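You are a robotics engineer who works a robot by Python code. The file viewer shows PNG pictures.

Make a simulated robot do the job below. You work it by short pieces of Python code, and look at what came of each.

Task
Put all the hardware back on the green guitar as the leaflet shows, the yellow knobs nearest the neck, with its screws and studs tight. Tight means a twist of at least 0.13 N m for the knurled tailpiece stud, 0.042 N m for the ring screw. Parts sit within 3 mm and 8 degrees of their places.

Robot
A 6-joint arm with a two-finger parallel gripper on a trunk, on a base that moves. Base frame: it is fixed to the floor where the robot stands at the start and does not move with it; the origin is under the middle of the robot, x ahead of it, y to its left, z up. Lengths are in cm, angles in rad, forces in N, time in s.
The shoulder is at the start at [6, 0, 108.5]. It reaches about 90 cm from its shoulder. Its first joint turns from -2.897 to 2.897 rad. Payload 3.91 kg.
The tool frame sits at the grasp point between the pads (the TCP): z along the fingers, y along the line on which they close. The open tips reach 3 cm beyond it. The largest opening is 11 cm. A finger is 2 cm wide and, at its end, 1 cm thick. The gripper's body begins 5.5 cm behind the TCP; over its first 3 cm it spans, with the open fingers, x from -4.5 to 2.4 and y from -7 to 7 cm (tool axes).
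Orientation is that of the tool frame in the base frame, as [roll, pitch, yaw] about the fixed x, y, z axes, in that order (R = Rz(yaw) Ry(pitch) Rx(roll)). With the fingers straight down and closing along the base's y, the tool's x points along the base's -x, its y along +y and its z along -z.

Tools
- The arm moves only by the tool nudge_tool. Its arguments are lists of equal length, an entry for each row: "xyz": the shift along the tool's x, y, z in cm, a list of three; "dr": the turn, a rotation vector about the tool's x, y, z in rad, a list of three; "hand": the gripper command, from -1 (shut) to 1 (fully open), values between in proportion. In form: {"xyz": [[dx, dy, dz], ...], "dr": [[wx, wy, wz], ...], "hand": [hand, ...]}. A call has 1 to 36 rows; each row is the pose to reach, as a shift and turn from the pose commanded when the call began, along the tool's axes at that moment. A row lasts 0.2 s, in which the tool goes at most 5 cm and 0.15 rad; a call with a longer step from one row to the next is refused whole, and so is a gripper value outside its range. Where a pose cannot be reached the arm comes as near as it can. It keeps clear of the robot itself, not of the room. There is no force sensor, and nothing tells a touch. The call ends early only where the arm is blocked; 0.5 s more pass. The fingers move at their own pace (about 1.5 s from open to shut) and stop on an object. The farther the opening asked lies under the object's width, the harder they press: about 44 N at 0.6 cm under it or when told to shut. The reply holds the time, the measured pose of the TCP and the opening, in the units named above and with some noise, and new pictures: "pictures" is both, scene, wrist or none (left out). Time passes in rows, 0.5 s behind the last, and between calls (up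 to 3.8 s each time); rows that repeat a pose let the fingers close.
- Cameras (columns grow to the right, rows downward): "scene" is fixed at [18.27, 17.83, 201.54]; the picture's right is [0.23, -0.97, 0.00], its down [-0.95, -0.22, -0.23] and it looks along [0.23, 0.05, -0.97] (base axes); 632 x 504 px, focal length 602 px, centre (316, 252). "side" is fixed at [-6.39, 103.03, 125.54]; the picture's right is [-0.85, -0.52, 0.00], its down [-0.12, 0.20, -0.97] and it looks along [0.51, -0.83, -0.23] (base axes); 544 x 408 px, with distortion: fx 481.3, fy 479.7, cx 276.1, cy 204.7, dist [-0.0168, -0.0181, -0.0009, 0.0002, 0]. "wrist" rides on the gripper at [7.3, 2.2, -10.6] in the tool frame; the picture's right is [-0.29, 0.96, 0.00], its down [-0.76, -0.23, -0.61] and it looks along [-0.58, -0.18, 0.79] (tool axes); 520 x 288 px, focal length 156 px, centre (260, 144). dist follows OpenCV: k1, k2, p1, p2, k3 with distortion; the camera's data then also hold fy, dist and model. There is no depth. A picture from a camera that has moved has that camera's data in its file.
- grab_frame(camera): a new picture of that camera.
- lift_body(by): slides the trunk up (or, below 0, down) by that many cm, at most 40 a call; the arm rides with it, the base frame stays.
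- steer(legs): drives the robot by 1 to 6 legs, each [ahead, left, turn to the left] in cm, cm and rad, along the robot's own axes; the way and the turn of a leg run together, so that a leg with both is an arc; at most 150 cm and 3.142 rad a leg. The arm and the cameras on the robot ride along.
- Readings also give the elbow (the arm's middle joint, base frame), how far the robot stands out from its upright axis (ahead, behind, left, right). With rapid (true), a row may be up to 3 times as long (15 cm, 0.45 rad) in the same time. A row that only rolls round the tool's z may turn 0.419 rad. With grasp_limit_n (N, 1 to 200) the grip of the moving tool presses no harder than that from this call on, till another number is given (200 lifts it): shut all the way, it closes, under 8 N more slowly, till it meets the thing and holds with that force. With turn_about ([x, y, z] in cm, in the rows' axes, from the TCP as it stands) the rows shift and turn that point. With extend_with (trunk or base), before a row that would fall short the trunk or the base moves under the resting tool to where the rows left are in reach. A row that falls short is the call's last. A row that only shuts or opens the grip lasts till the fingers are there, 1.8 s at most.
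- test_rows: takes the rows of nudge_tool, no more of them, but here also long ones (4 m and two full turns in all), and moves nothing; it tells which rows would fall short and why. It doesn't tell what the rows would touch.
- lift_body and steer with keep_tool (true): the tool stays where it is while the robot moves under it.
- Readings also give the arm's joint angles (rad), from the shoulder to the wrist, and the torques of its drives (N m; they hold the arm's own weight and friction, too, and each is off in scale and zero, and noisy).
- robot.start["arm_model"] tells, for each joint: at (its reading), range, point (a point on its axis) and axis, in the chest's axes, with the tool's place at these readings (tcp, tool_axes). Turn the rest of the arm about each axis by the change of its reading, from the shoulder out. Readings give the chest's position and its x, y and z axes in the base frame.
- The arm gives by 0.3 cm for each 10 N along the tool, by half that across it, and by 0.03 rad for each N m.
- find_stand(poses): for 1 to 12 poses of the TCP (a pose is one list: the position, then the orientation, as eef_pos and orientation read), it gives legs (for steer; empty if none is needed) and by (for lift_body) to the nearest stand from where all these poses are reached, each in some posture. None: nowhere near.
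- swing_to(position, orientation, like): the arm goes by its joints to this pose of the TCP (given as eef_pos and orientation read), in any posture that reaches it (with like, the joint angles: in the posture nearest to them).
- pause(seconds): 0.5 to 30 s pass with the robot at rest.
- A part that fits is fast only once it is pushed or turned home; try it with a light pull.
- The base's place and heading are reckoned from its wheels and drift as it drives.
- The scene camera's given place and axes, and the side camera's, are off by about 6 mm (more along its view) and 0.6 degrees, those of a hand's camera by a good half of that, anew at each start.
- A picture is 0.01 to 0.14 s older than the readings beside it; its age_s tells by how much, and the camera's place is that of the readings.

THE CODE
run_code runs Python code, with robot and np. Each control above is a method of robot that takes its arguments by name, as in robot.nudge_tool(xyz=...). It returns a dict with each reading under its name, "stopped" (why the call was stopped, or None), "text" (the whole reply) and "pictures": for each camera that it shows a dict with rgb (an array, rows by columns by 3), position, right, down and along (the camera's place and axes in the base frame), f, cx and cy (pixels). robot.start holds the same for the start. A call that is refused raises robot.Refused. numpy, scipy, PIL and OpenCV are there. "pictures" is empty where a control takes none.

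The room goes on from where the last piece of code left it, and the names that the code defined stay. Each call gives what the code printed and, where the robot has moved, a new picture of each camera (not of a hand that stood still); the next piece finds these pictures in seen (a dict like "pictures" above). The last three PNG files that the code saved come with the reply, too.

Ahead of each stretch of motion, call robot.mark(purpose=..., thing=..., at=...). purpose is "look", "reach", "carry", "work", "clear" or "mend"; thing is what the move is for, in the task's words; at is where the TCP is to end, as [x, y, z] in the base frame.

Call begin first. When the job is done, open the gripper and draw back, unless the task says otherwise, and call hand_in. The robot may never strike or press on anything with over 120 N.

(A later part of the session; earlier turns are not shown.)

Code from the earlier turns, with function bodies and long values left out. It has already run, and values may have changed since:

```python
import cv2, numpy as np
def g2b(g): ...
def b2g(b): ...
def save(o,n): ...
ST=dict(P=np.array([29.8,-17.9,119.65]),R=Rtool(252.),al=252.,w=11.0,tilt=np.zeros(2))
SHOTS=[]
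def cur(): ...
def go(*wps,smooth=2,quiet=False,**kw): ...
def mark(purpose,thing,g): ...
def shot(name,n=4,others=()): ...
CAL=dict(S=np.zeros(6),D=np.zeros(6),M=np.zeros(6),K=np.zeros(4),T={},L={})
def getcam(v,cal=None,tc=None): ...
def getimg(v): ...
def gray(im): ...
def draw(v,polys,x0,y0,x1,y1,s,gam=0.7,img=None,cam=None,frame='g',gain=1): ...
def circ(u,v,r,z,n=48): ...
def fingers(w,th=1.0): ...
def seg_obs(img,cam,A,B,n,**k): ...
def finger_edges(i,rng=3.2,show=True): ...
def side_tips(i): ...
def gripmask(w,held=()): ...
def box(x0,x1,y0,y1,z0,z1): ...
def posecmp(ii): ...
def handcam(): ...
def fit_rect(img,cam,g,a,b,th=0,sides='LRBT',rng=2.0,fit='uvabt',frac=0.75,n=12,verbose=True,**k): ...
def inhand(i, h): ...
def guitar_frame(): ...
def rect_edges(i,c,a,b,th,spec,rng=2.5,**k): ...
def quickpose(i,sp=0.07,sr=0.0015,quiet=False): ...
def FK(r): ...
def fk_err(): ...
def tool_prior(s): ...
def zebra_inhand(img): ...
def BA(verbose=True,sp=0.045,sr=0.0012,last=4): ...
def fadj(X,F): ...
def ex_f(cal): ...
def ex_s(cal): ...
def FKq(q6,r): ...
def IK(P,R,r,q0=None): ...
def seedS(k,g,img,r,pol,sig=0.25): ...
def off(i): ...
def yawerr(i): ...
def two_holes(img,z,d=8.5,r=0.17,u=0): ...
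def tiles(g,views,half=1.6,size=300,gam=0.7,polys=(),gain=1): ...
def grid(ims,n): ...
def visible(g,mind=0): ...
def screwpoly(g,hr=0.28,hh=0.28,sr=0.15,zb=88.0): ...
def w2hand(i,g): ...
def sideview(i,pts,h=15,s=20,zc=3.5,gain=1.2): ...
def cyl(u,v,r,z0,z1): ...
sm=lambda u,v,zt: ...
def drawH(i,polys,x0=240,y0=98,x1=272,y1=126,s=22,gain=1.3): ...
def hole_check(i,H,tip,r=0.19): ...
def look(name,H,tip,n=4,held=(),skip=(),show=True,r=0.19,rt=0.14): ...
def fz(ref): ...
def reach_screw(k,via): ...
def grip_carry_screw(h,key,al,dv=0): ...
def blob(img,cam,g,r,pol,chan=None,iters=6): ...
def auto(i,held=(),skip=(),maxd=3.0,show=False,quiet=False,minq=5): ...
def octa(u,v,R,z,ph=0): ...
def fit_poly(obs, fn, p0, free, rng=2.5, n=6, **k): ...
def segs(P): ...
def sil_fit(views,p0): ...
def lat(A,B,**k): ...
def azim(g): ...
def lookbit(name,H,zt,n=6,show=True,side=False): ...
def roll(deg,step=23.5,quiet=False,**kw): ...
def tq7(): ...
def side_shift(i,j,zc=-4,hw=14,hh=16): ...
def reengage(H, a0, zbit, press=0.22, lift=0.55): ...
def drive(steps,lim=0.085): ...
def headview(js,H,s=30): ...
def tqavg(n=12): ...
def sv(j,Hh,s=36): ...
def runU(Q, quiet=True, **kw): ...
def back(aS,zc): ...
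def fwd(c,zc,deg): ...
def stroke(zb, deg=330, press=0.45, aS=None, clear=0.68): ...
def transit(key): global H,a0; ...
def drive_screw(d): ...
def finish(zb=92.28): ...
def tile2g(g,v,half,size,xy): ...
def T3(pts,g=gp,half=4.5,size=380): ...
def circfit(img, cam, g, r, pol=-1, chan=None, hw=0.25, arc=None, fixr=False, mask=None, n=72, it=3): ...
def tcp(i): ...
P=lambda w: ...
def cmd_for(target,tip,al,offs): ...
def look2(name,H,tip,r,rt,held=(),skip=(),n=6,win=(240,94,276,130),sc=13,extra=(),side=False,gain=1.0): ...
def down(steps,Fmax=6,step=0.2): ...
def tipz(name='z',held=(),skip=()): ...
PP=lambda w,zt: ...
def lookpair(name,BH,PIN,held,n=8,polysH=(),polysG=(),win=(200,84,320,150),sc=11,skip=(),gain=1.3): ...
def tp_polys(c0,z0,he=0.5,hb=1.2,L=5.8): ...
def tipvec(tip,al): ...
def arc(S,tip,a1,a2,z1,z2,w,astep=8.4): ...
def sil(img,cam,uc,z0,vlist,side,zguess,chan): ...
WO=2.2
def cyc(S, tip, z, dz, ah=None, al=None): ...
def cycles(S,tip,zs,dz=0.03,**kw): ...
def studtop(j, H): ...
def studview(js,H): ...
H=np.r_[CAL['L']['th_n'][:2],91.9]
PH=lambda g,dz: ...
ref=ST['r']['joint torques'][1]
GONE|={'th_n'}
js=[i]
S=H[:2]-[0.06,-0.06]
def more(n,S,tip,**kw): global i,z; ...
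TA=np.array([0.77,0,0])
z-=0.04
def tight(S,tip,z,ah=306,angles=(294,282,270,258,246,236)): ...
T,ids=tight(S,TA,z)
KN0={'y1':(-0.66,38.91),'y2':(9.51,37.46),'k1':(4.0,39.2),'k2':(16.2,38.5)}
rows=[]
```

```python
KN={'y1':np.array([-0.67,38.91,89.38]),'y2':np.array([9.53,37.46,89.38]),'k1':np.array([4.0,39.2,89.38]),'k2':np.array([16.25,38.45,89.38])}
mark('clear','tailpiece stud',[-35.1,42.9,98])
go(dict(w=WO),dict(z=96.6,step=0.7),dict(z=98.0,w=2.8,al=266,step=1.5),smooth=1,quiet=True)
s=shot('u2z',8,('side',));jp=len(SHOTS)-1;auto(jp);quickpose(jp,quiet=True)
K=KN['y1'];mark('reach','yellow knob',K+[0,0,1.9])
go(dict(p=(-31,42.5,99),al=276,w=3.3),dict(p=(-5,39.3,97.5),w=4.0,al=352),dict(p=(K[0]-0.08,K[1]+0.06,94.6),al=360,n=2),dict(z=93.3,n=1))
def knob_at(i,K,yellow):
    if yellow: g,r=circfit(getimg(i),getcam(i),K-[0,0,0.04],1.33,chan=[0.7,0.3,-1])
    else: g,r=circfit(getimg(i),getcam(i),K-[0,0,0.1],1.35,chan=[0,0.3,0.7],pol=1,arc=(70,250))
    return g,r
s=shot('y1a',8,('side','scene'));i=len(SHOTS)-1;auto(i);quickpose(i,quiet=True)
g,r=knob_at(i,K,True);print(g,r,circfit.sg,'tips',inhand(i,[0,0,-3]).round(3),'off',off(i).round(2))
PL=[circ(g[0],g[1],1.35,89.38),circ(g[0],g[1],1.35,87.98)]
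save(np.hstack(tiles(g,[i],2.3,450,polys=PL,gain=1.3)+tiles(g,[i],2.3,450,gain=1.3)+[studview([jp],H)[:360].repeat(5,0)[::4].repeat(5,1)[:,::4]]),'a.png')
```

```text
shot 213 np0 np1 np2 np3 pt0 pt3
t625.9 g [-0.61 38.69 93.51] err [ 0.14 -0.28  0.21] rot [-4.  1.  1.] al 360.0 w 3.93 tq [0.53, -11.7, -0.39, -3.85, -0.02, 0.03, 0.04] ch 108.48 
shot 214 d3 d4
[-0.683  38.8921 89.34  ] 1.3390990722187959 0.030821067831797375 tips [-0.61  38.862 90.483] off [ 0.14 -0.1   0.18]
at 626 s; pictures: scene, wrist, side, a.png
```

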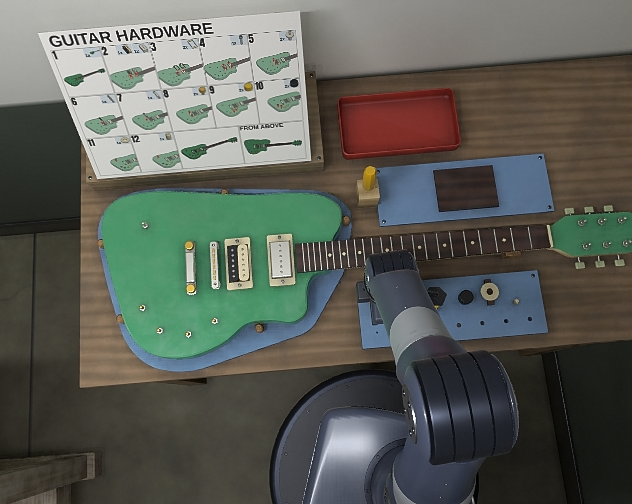

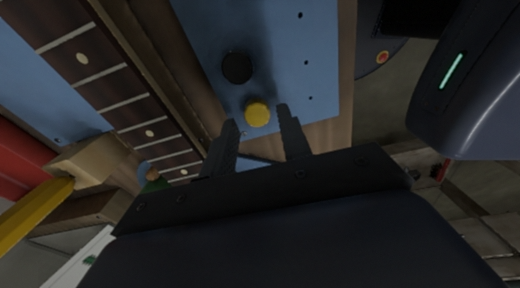

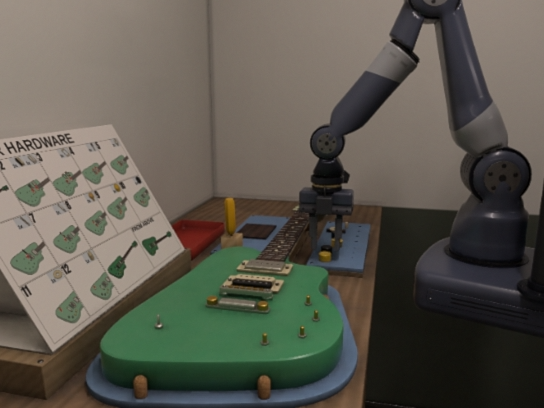

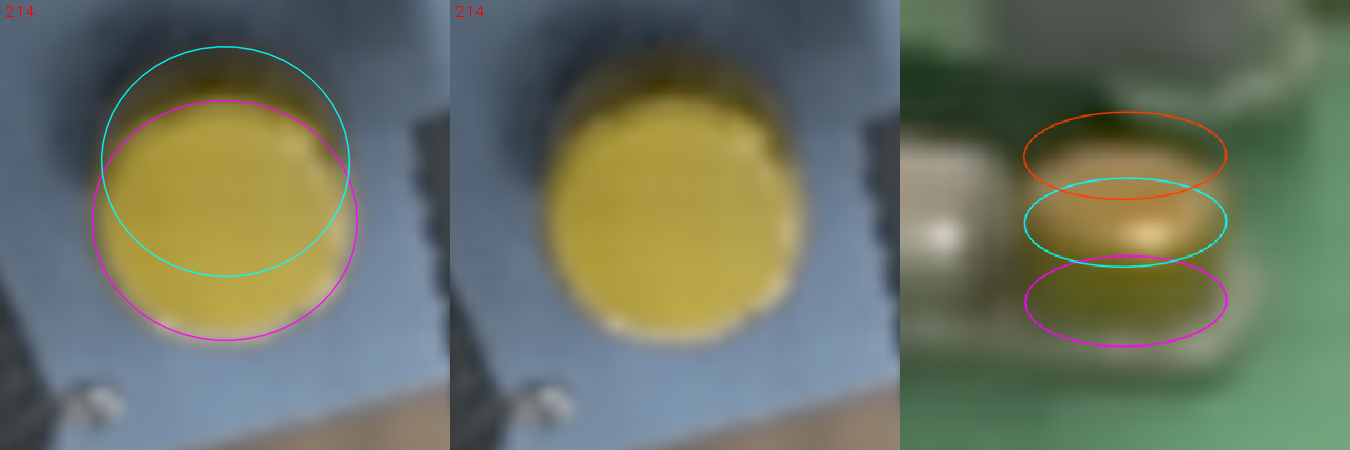

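```python
def pick_knob(i,g,name,H,what):
    d=g[:2]-inhand(i,[0,0,-3])[:2]
    go(dict(uv=cur()[:2]+0.7*d,z=92.2,w=3.7,step=1.1),dict(z=91.22,w=3.4,step=0.6),quiet=True)
    go(dict(w=0),smooth=1,grasp_limit_n=200)
    s=shot(name+'b',8,('side',));ib=len(SHOTS)-1;auto(ib);quickpose(ib,quiet=True);zt=89.38-inhand(ib,[0,0,0])[2];print(off(ib).round(2),'top in hand %.2f'%zt)
    mark('carry',what,[H[0],H[1],95.3])
    go(dict(d=(0,0,0.5),step=0.3),dict(d=(-0.3,0,3.8),step=1.5))
    s=shot(name+'c',16,('side',));i=len(SHOTS)-1
    return ib,i,zt
H=CAL['L']['pt0'].copy()
ib,i,zt=pick_knob(i,g,'y1',H,'yellow knob')
def knob_in_hand(i,zt,yellow,g0=(0,0)):
    m=gripmask(SHOTS[i]['log']['r']['grip_width']+0.1)
    if yellow:
        a=circfit(getimg(i),handcam(),[*g0,zt-0.04],1.34,chan=[0.7,0.3,-1],mask=m,fixr=True)[0];sa=circfit.sg
    else:
        a=circfit(getimg(i),handcam(),[*g0,zt-0.1],1.35,chan=[0,0.3,0.7],pol=1,mask=m,fixr=True,arc=(-110,70))[0];sa=circfit.sg
    b=circfit(getimg(i),handcam(),[a[0],a[1],zt-1.4],1.35,chan=[-0.3,0,1],pol=1,fixr=True,arc=(115,215))[0]
    print('top',a.round(3),round(sa,3),'bottom',b.round(3),round(circfit.sg,3));return a,b
for j in(ib,i): a,b=knob_in_hand(j,zt,True)
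PH=[circ(a[0],a[1],1.35,zt),circ(a[0],a[1],1.35,zt-1.4)]
save(np.hstack([drawH(ib,PH,234,96,282,144,10,gain=1.3),drawH(i,PH,234,96,282,144,10,gain=1.3),drawH(i,[],234,96,282,144,10,gain=1.3)]),'a.png')
```

```text
t628.3 g [-0.71 38.91 91.47] err [ 0.09 -0.08  0.25] rot [-2. -2.  3.] al 360.0 w 2.57 tq [1.5, -12.2, -0.38, -2.63, 0.1, 0.02, -0.02] ch 108.49 
shot 215 d3 d4
[ 0.05 -0.04  0.15] top in hand -1.99
t629.8 g [-1.04 38.85 95.72] err [ 0.06 -0.14  0.2 ] rot [-2. -2.  2.] al 360.0 w 2.57 tq [0.81, -10.62, -0.33, -4.09, 0.08, 0.07, 0.01] ch 108.48 
top [-0.071 -0.004 -2.032] 0.018 bottom [-0.223 -0.233 -3.392] 0.067
top [-0.036 -0.002 -2.032] 0.032 bottom [-0.048 -0.015 -3.392] 0.01
at 630 s; pictures: scene, wrist, side, a.png
```

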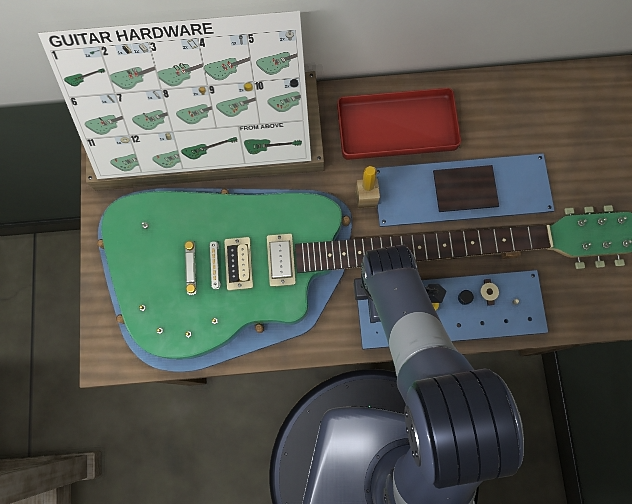

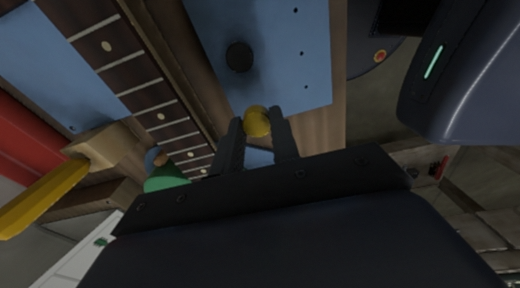

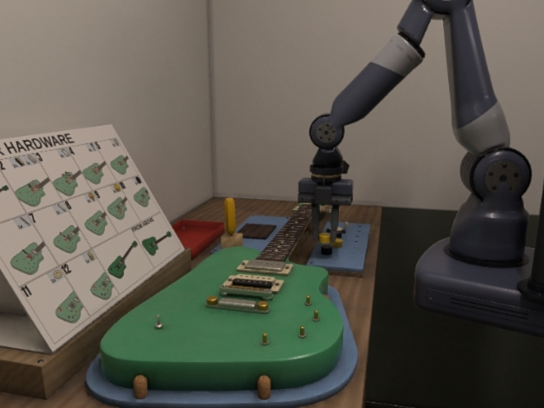

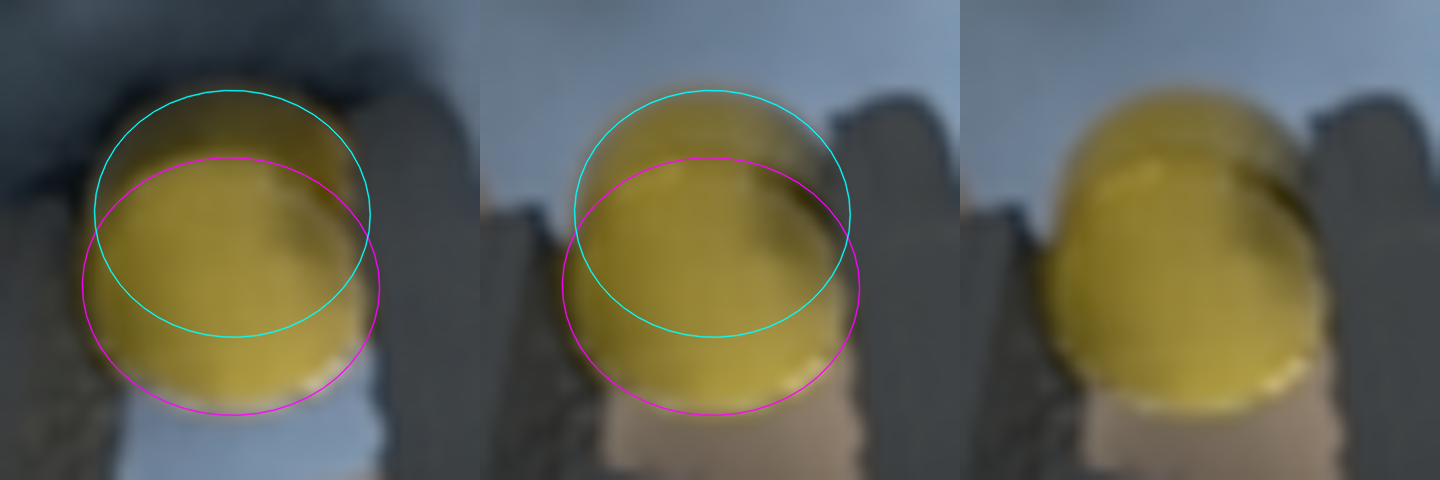

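```python
TIP=np.array([-0.05,0.0,-3.39]);HELD=[box(-1.4,1.45,-1.4,1.4,1.9,3.45)];WIN=(234,92,282,140)
def carry_knob(H,TIP,al=360,offs=(0.09,-0.09,0.05),zc=98.6):
    global ref
    q=cmd_for(H+[0,0,0.33],TIP,al,offs);p=cur()[:3];e=(q[:2]-p[:2])/np.linalg.norm(q[:2]-p[:2])
    go(dict(p=np.r_[p[:2]+3*e,zc-0.4]),dict(p=np.r_[q[:2]-2.5*e,zc],al=al),dict(p=q+[0,0,0.9],n=2),dict(p=q,n=1))
    ref=ST['r']['joint torques'][1]
def lookk(name,H,TIP,key):
    s=shot(name,8,('side',));i=len(SHOTS)-1
    auto(i,HELD,skip=(key,));quickpose(i,quiet=True);t=inhand(i,TIP);d=np.array(H)-t
    print('off',off(i).round(2),'tip',t.round(3),'to go',d.round(3),'F %.1f'%fz(ref))
    hh=w2hand(i,H);im0=drawH(i,[circ(hh[0],hh[1],0.3,hh[2]),circ(hh[0],hh[1],0.6,hh[2]-1.15),circ(*TIP[:2],1.35,TIP[2])],*WIN,10,gain=1.5)
    uv=getcam('D').proj(g2b(H)).astype(int)
    im1=draw('D',[circ(H[0],H[1],0.3,H[2]),circ(H[0],H[1],0.3,91.9),circ(t[0],t[1],1.35,t[2])],uv[0]-16,uv[1]-16,uv[0]+16,uv[1]+16,15,img=s['side'],gain=1.4)
    im2=draw('D',[],uv[0]-16,uv[1]-16,uv[0]+16,uv[1]+16,15,img=s['side'],gain=1.4)
    save(np.hstack([im0,im1,im2]),'a.png');return i,d
carry_knob(H,TIP)
i,d=lookk('y1d',H,TIP,'pt0')
```

```text
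t632.4 g [-30.93  37.44  96.87] err [ 0.15 -0.    0.18] rot [-2. -0.  3.] al 360.0 w 2.57 tq [1.25, -16.16, -0.38, -4.91, 0.09, -0.07, -0.03] ch 108.44 
shot 217 wb0 wb1 wb2 wb3 wb4 wb5
off [0.1  0.03 0.14] tip [-30.932  37.468  93.436] to go [-0.009 -0.114 -0.419] F 0.0
at 632 s; pictures: scene, wrist, side, a.png
```

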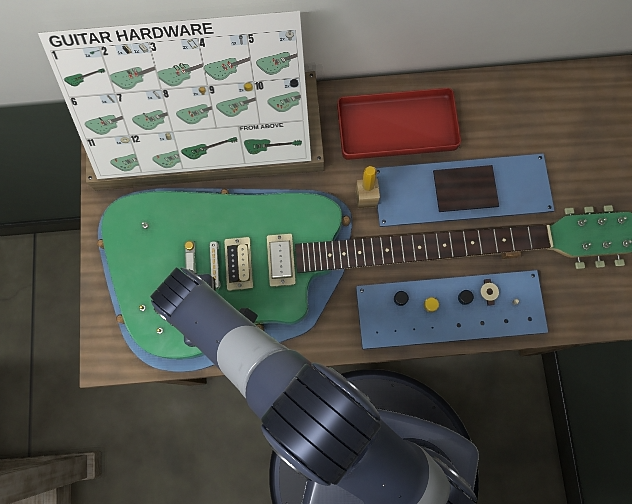

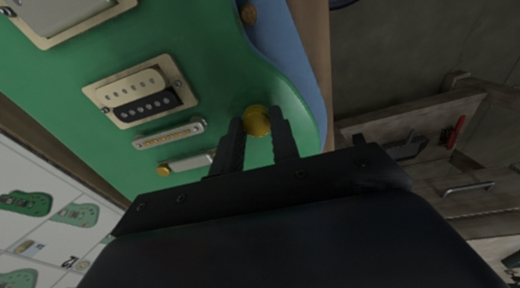

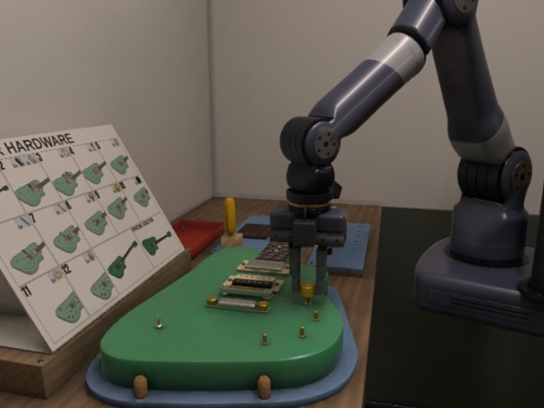

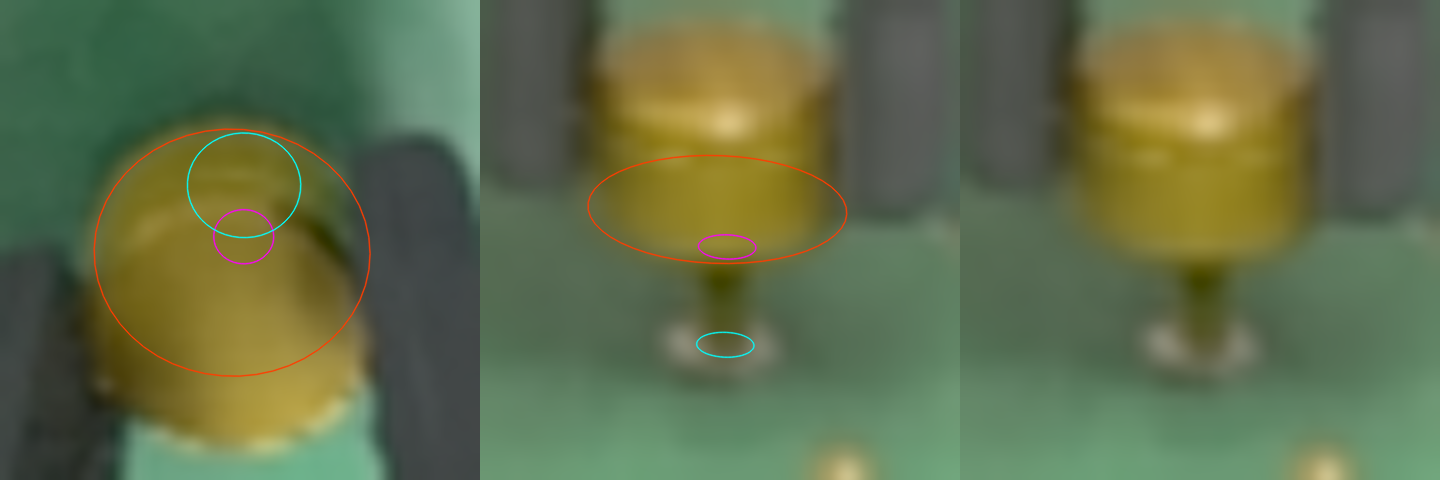

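```python
go(dict(d=(-0.005,-0.07,-0.25)),smooth=1)
i,d=lookk('y1e',H,TIP,'pt0')
if np.hypot(*d[:2])<0.06:
    ok=down([0.42,0.3,0.3],Fmax=4)
    i,d=lookk('y1f',H,TIP,'pt0')
```

```text
t632.9 g [-30.92  37.24  96.57] err [ 0.17 -0.14  0.13] rot [-2. -0.  3.] al 360.0 w 2.57 tq [0.84, -15.94, -0.38, -4.93, 0.1, -0.04, -0.01] ch 108.44 
shot 218 wb0 wb1 wb2 wb3 wb4 wb5
off [0.11 0.05 0.13] tip [-30.922  37.419  93.182] to go [-0.019 -0.066 -0.165] F 0.5
at 633 s; pictures: scene, wrist, side, a.png
```

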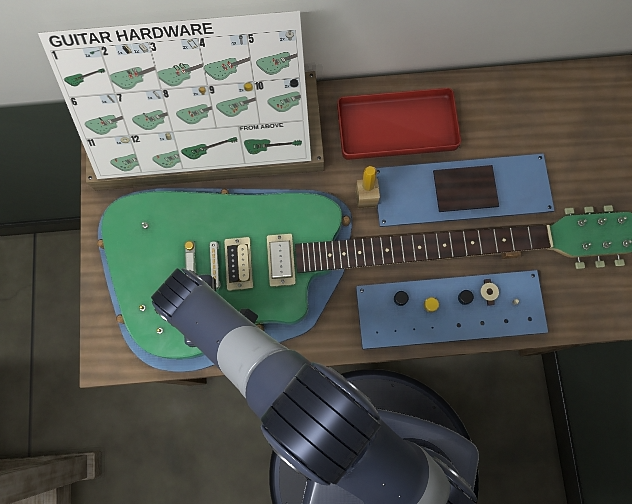

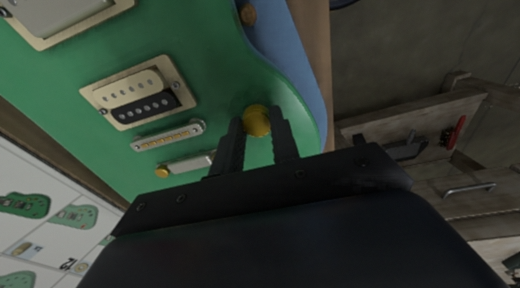

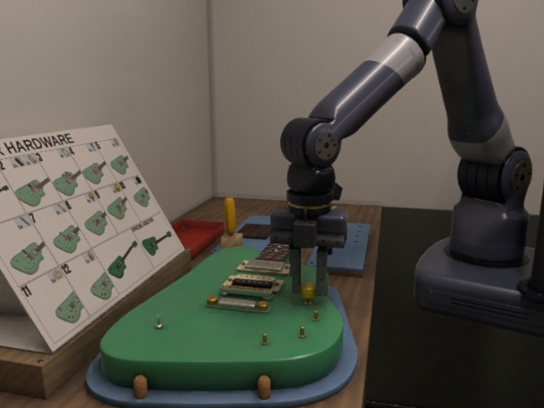

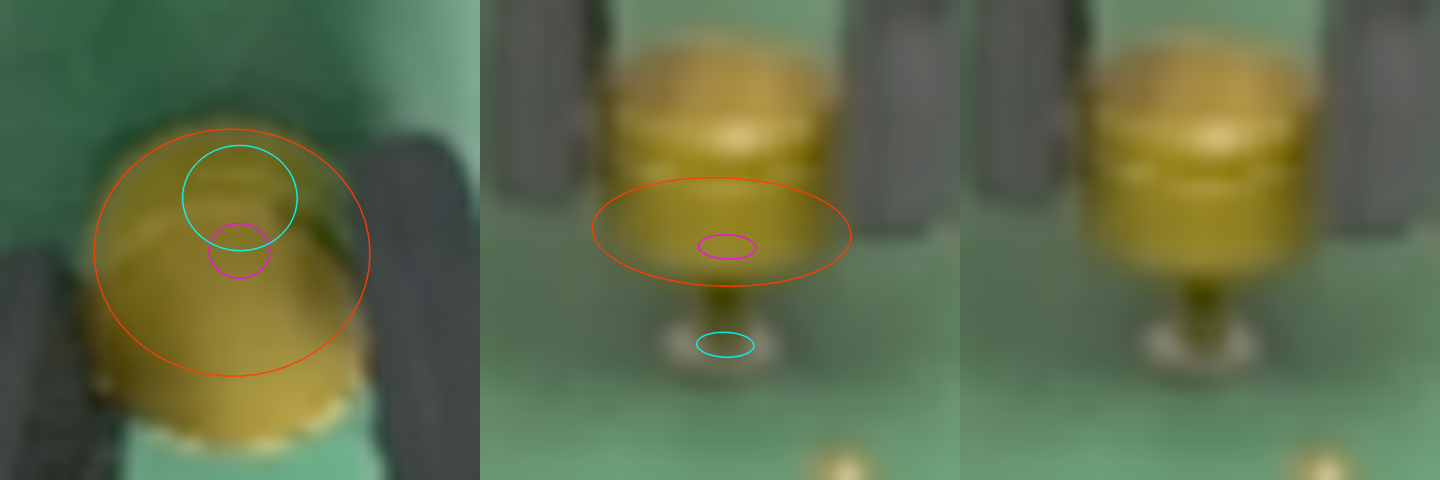

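```python
go(dict(d=(-0.01,-0.035,-0.07)),dict(d=(0,0,-0.34),step=0.17),smooth=1);ok=fz(ref)<4;print('F %.1f'%fz(ref))
if ok: ok=down([0.3,0.3,0.25],Fmax=4.5)
i,d=lookk('y1f',H,TIP,'pt0')
```

```text
t633.9 g [-30.97  37.31  96.1 ] err [ 0.13 -0.03  0.07] rot [1. 0. 3.] al 360.0 w 2.57 tq [0.56, -16.03, -0.43, -4.32, 0.24, 0.19, 0.01] ch 108.45 
F 0.3
cmd z 95.73 err [ 0.06 -0.18  0.17] rot [ 4. -2. -0.] F 2.2 w 2.57 tq7 0.0
cmd z 95.43 err [ 0.01 -0.07  0.18] rot [ 4. -2. -0.] F 2.0 w 2.57 tq7 0.01
cmd z 95.18 err [ 0.14 -0.11  0.13] rot [ 4. -2. -0.] F 2.7 w 2.57 tq7 0.0
shot 219 wb0 wb1 wb2 wb3 wb4 wb5
off [ 0.07 -0.02  0.23] tip [-30.975  37.32   92.017] to go [0.034 0.034 0.999] F 2.7
at 636 s; pictures: scene, wrist, side, a.png
```

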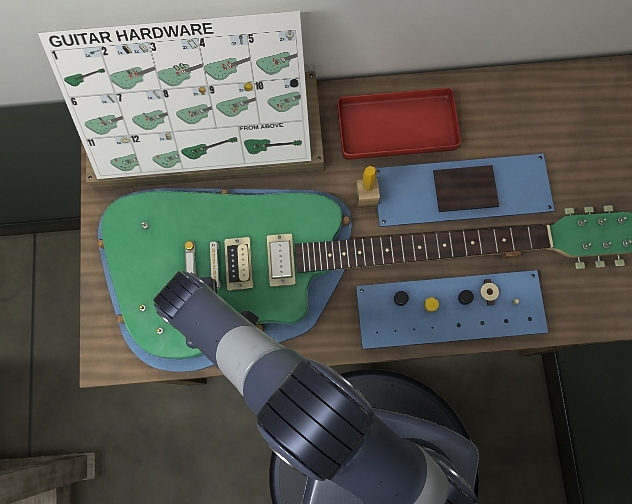

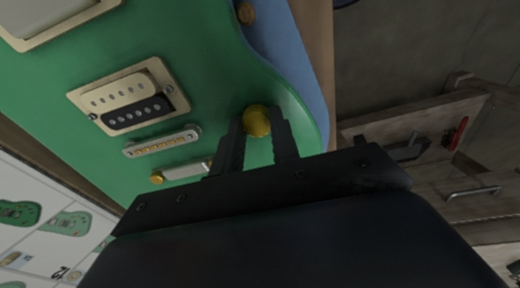

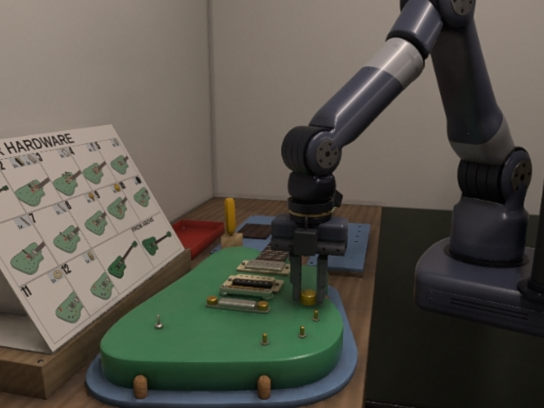

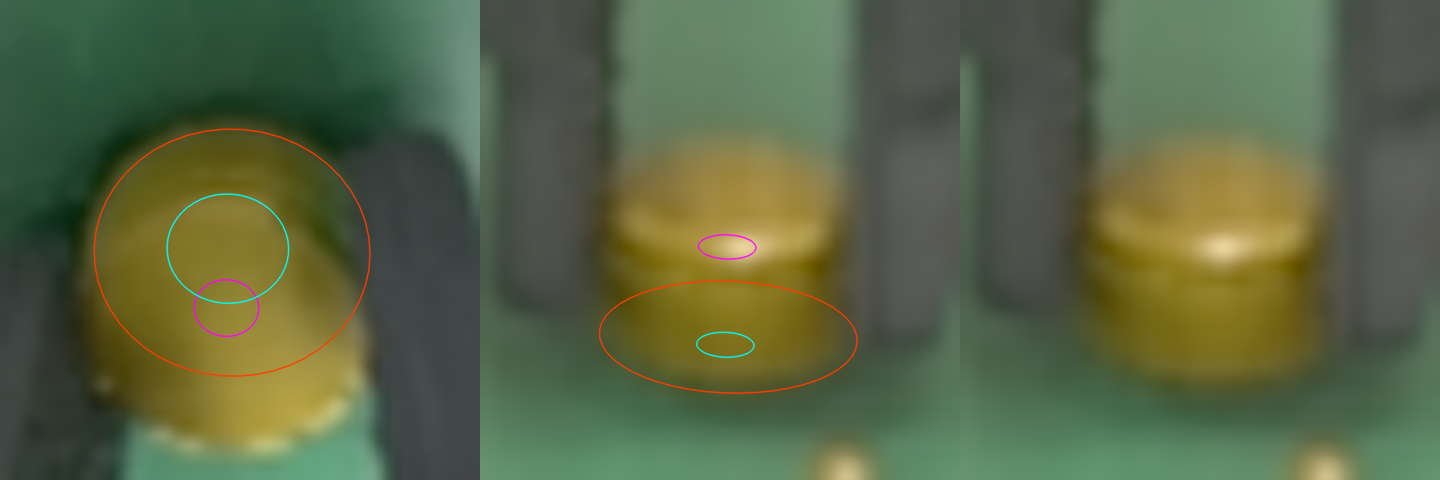

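```python
for s_ in (0.35,0.3,0.25):
    ok=down([s_],Fmax=13,step=0.18);i,d=lookk('y1g',H,TIP,'pt0')
    if not ok: break
```

```text
cmd z 94.83 err [ 0.14 -0.1   0.47] rot [ 2. -2. -0.] F 11.7 w 2.57 tq7 0.01
shot 220 wb0 wb1 wb2 wb3 wb4 wb5
off [ 0.06 -0.01  0.57] tip [-30.977  37.329  92.01 ] to go [0.036 0.025 1.006] F 11.7
cmd z 94.53 err [ 0.13 -0.1   0.77] rot [ 2. -2. -1.] F 18.5 w 2.57 tq7 0.03
shot 221 wb0 wb1 wb2 wb3 wb4 wb5
off [ 0.06 -0.01  0.87] tip [-30.984  37.333  92.01 ] to go [0.042 0.021 1.006] F 18.5
at 637 s; pictures: scene, wrist, side, a.png
```

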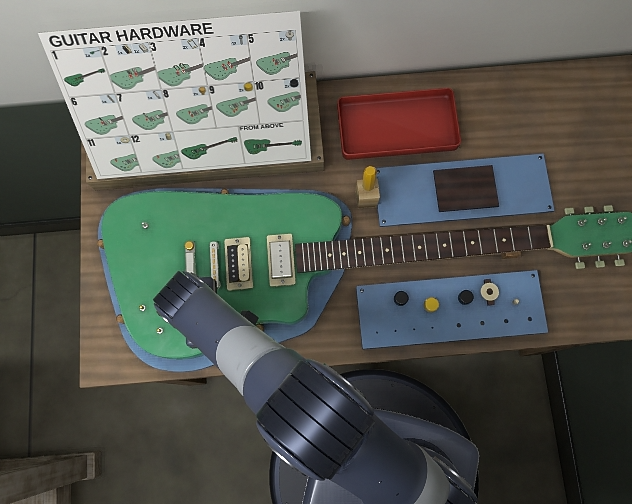

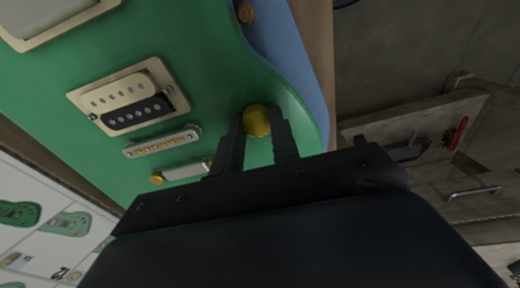

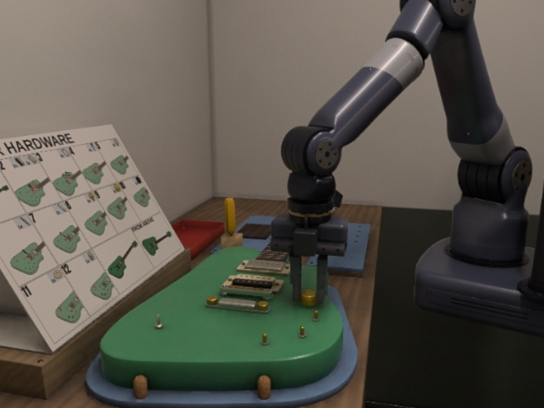

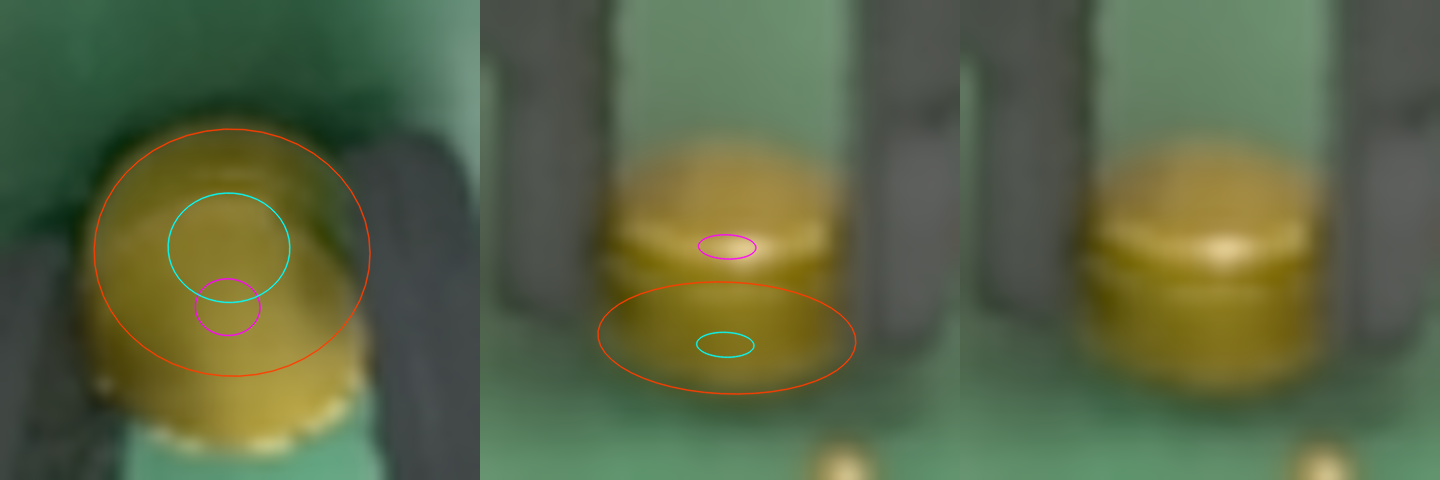

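```python
mark('work','yellow knob',[H[0],H[1],95.4])
go(dict(z=95.5,step=0.3),smooth=1);i,d=lookk('y1h',H,TIP,'pt0')
```

```text
t638.4 g [-30.97  37.29  95.35] err [ 0.12 -0.05 -0.15] rot [ 2. -2. -1.] al 360.0 w 2.57 tq [0.66, -16.76, -0.5, -4.64, 0.43, 0.74, -0.06] ch 108.46 
shot 222 wb0 wb1 wb2 wb3 wb4 wb5
off [ 0.05  0.02 -0.03] tip [-30.987  37.364  92.083] to go [ 0.046 -0.01   0.934] F -1.3
at 638 s; pictures: scene, wrist, side, a.png
```

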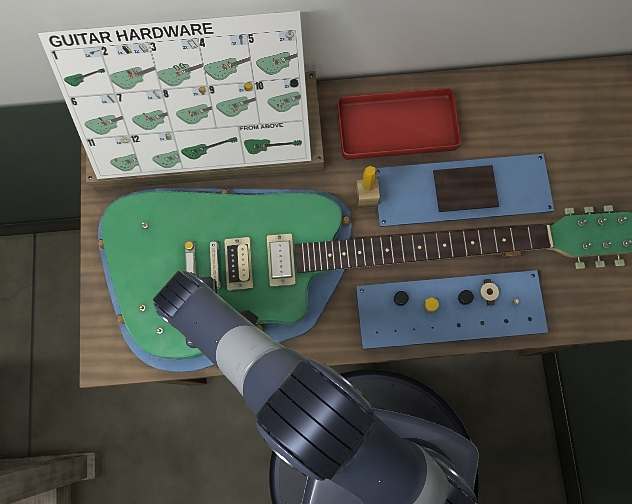

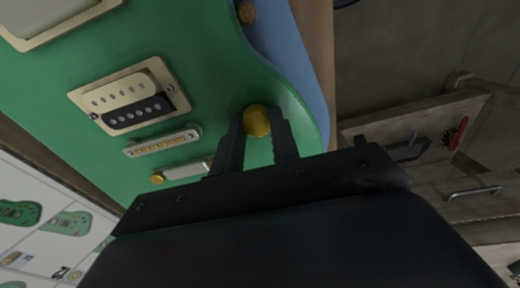

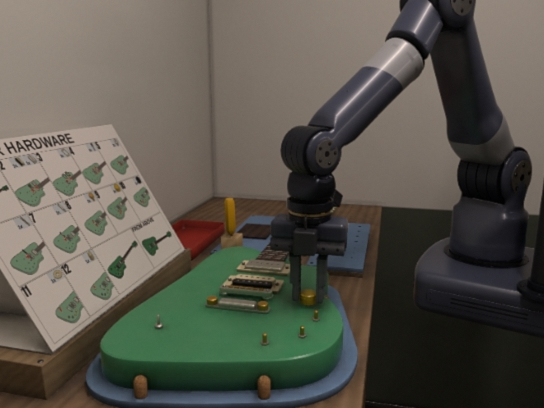

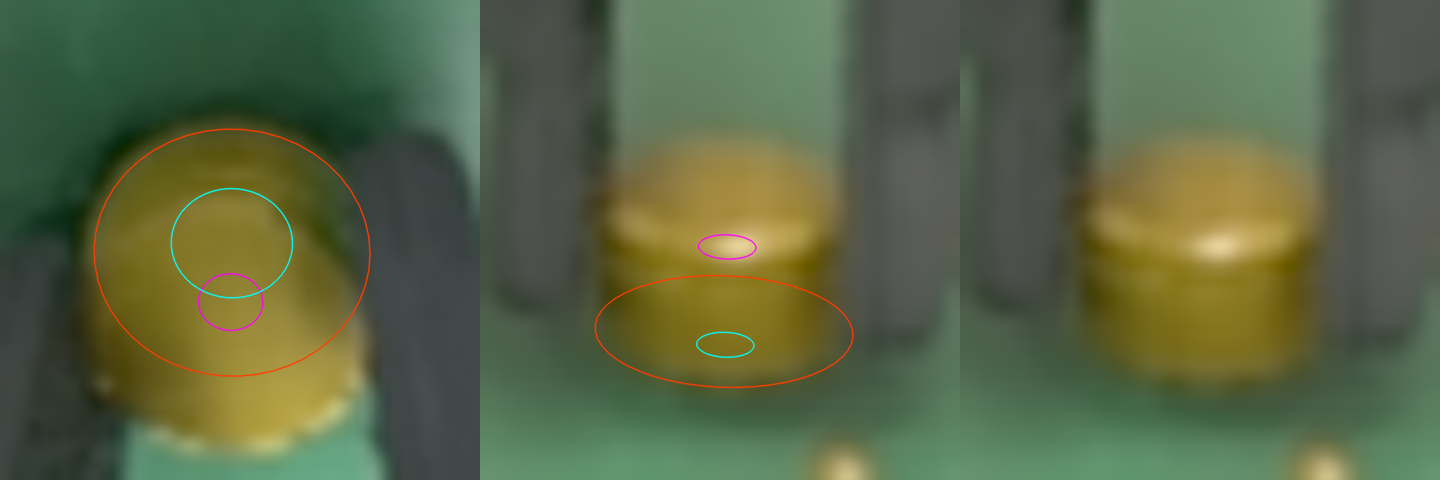

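```python
go(dict(z=94.15,step=0.25),smooth=1);i,d=lookk('y1i',H,TIP,'pt0')
uv=getcam('D').proj(g2b(H)).astype(int)
save(np.hstack([draw('D',[circ(H[0],H[1],1.35,93.4),circ(H[0],H[1],1.35,92.0)],uv[0]-13,uv[1]-11,uv[0]+13,uv[1]+13,16,img=SHOTS[j]['side'],gain=1.4) for j in (221,222,i)]),'b.png')
```

```text
t639.9 g [-30.98  37.28  95.26] err [ 0.12 -0.06  1.11] rot [ 5. -0. -1.] al 360.0 w 2.60 tq [0.17, -4.22, -0.39, 1.05, 0.49, -0.45, -0.02] ch 108.43 
shot 223 wb0 wb1 wb2 wb3 wb4 wb5
off [0.04 0.02 1.23] tip [-31.004  37.371  91.986] to go [ 0.063 -0.018  1.031] F 26.2
at 640 s; pictures: scene, wrist, side, a.png, b.png
```

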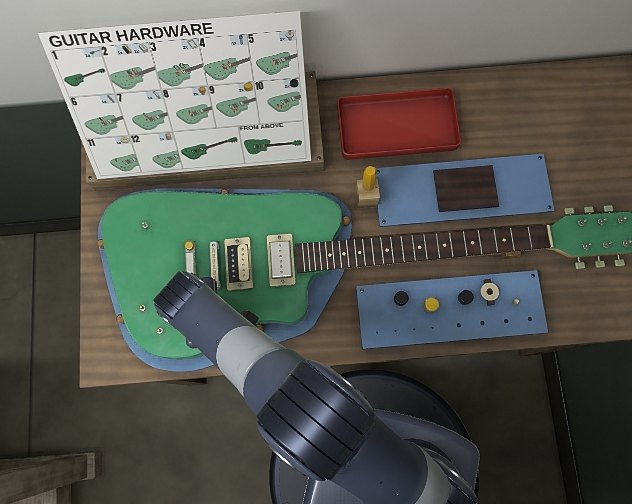

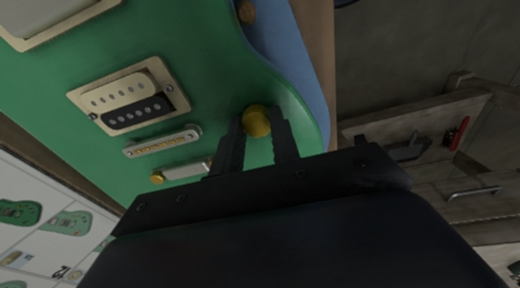

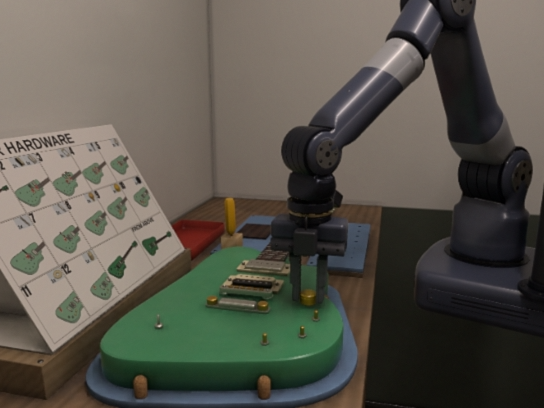

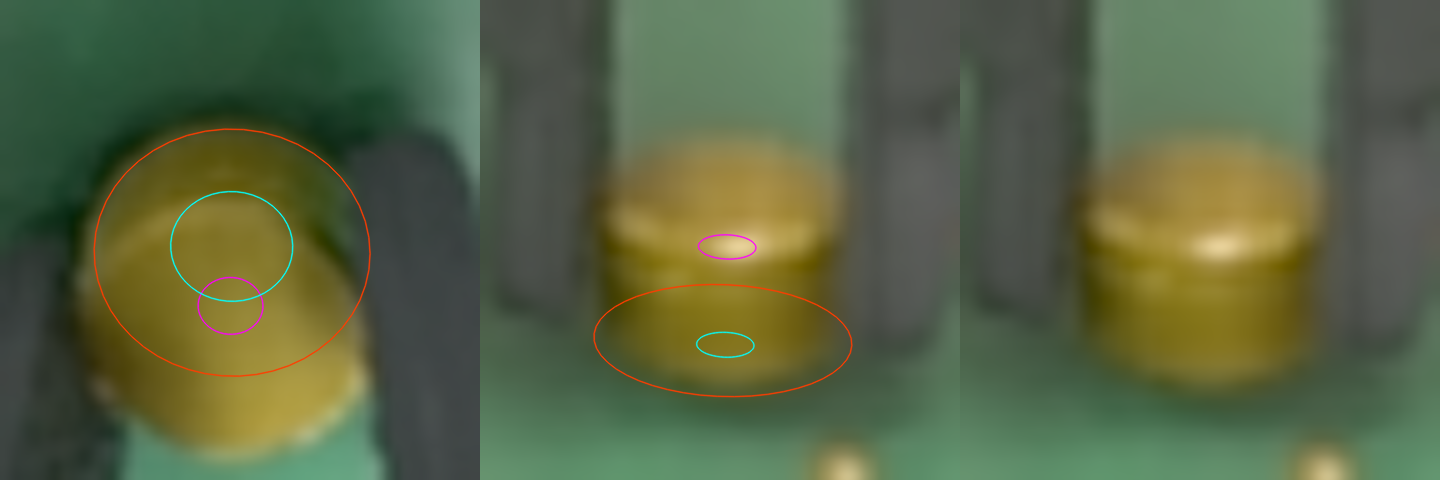

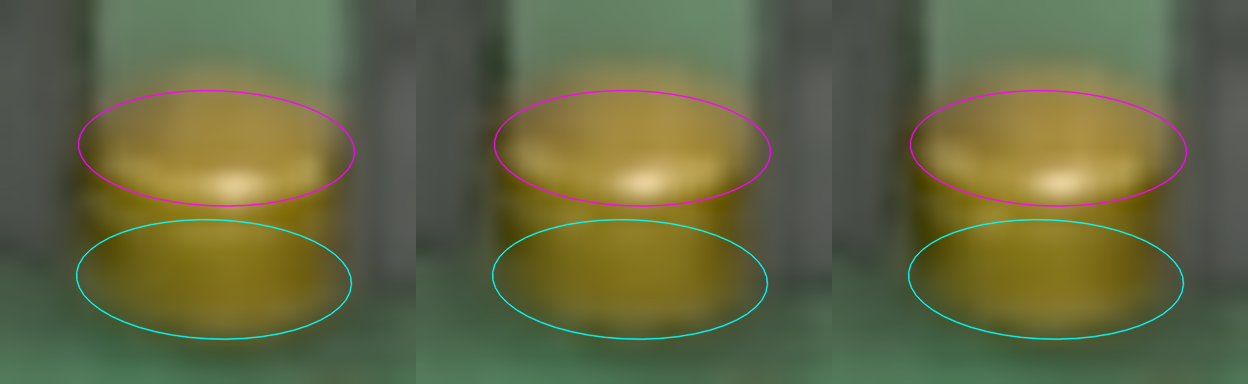

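```python
def leave_knob(what,key,K,nxt,zn=95.2,al=360):
    q=cur();mark('clear',what,[q[0],q[1],98])
    go(dict(z=zn,step=0.6),dict(w=3.5),dict(n=1),dict(z=98.2,w=3.9,step=1.6),smooth=1,quiet=True)
    GONE.add(key);s=shot(key+'z',8,('side',));jp=len(SHOTS)-1;auto(jp,quiet=True);quickpose(jp,quiet=True)
    if K is None: return jp
    mark('reach',nxt,K+[0,0,1.9]);e=(K[:2]-q[:2])/np.linalg.norm(K[:2]-q[:2])
    go(dict(p=np.r_[q[:2]+3*e,98.8]),dict(p=np.r_[K[:2]-4.5*e,97.0],w=4.0,al=al),dict(p=(K[0]-0.1,K[1]+0.08,94.6),n=2),dict(z=93.25,n=1))
    s=shot('ka',8,('side','scene'));i=len(SHOTS)-1;auto(i);quickpose(i,quiet=True)
    g,r=knob_at(i,K,nxt[0]=='y');print(g,r,circfit.sg,'tips',inhand(i,[0,0,-3]).round(3),'off',off(i).round(2))
    PL=[circ(g[0],g[1],1.35,89.38),circ(g[0],g[1],1.35,87.98)];h=CAL['L'][key];gn=1.3 if nxt[0]=='y' else 2
    save(np.hstack(tiles(g,[i],2.3,450,polys=PL,gain=gn)+tiles(g,[i],2.3,450,gain=gn)+tiles(h,[jp],2.3,450,polys=[circ(h[0],h[1],1.35,93.4),circ(h[0],h[1],1.35,92.0)],gain=1.3)),'a.png')
    return jp,i,g
jp,i,g=leave_knob('yellow knob','pt0',KN['y2'],'yellow knob')
h=CAL['L']['pt0'];print(circfit(getimg(jp),getcam(jp),[h[0],h[1],93.36],1.33,chan=[1,-0.3,-0.7]))
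```

```text
t644.8 g [ 9.49 37.51 93.47] err [ 0.06 -0.03  0.22] rot [ 2. -0. -0.] al 360.0 w 3.89 tq [0.66, -11.89, -0.4, -3.34, -0.02, -0.06, 0.05] ch 108.49 
shot 225 d4 d5 d6
[ 9.5172 37.4662 89.34  ] 1.3336626223892114 0.02716261955584332 tips [ 9.549 37.474 90.427] off [ 0.12 -0.06  0.18]
(array([-30.974 ,  37.4051,  93.36  ]), np.float64(1.3845652032522906))
at 645 s; pictures: scene, wrist, side, a.png
```

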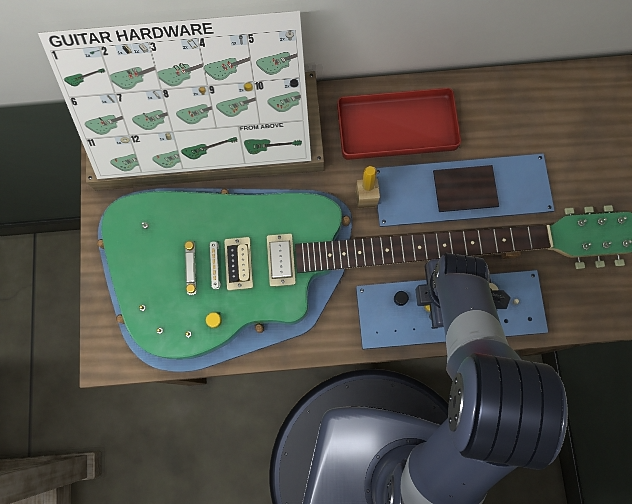

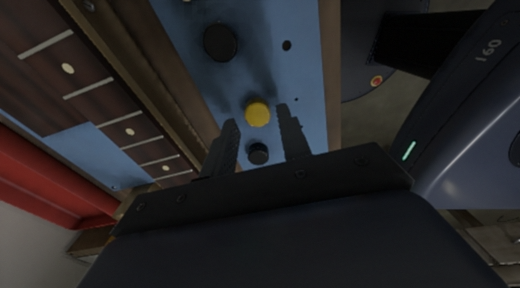

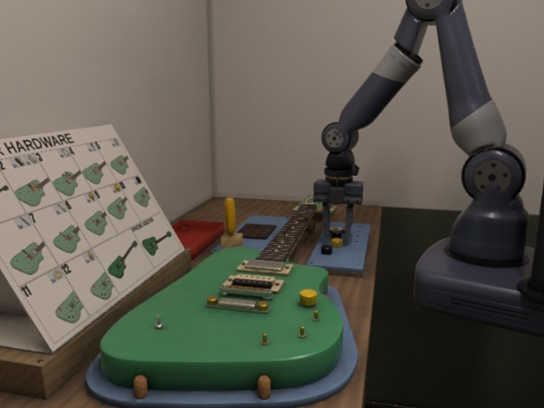

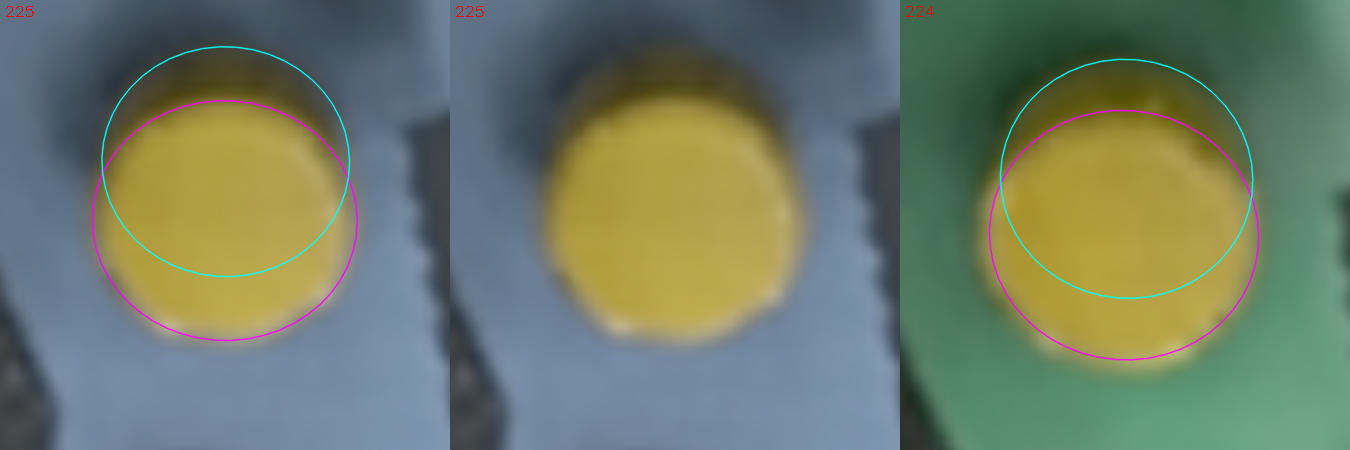

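```python
H=CAL['L']['pt1'].copy()
ib,i,zt=pick_knob(i,g,'y2',H,'yellow knob')
for j in(ib,i): a,b=knob_in_hand(j,zt,True)
PH=[circ(a[0],a[1],1.35,zt),circ(a[0],a[1],1.35,zt-1.4)]
save(np.hstack([drawH(i,PH,234,96,282,144,10,gain=1.3),drawH(i,[],234,96,282,144,10,gain=1.3)]),'b.png')
assert abs(a[0])<0.25 and abs(a[0]-b[0])<0.08
TIP=np.array([(a[0]+b[0])/2,0.0,zt-1.4]);print(TIP)
carry_knob(H,TIP,offs=(0.09,-0.03,0.1),zc=99.0)
i,d=lookk('y2d',H,TIP,'pt1')
```

```text
t646.6 g [ 9.49 37.5  91.46] err [ 0.09 -0.03  0.24] rot [-5. -2.  3.] al 360.0 w 2.59 tq [0.69, -12.14, -0.37, -3.31, 0.02, 0.12, 0.05] ch 108.49 
shot 226 d5 d6
[ 0.1  -0.06  0.17] top in hand -2.01
t648.2 g [ 9.24 37.47 95.79] err [ 0.13 -0.07  0.27] rot [-3. -4.  3.] al 360.0 w 2.59 tq [0.72, -10.66, -0.41, -4.36, 0.07, 0.13, 0.01] ch 108.49 
top [ 0.075 -0.054 -2.052] 0.03 bottom [-0.092 -0.249 -3.412] 0.046
top [ 0.108 -0.094 -2.052] 0.063 bottom [ 0.077 -0.029 -3.412] 0.01
[ 0.0925  0.     -3.4118]
t651.2 g [-35.73  35.31  96.79] err [ 0.08 -0.08  0.11] rot [-3. -4.  3.] al 360.0 w 2.59 tq [1.32, -17.12, -0.43, -5.22, 0.13, 0.0, -0.02] ch 108.39 
shot 228 wb0 wb1 wb2 wb3 wb4 wb5
off [ 0.02 -0.06  0.05] tip [-35.873  35.323  93.32 ] to go [ 0.063  0.034 -0.282] F 0.0
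at 651 s; pictures: scene, wrist, side, b.png, a.png
```

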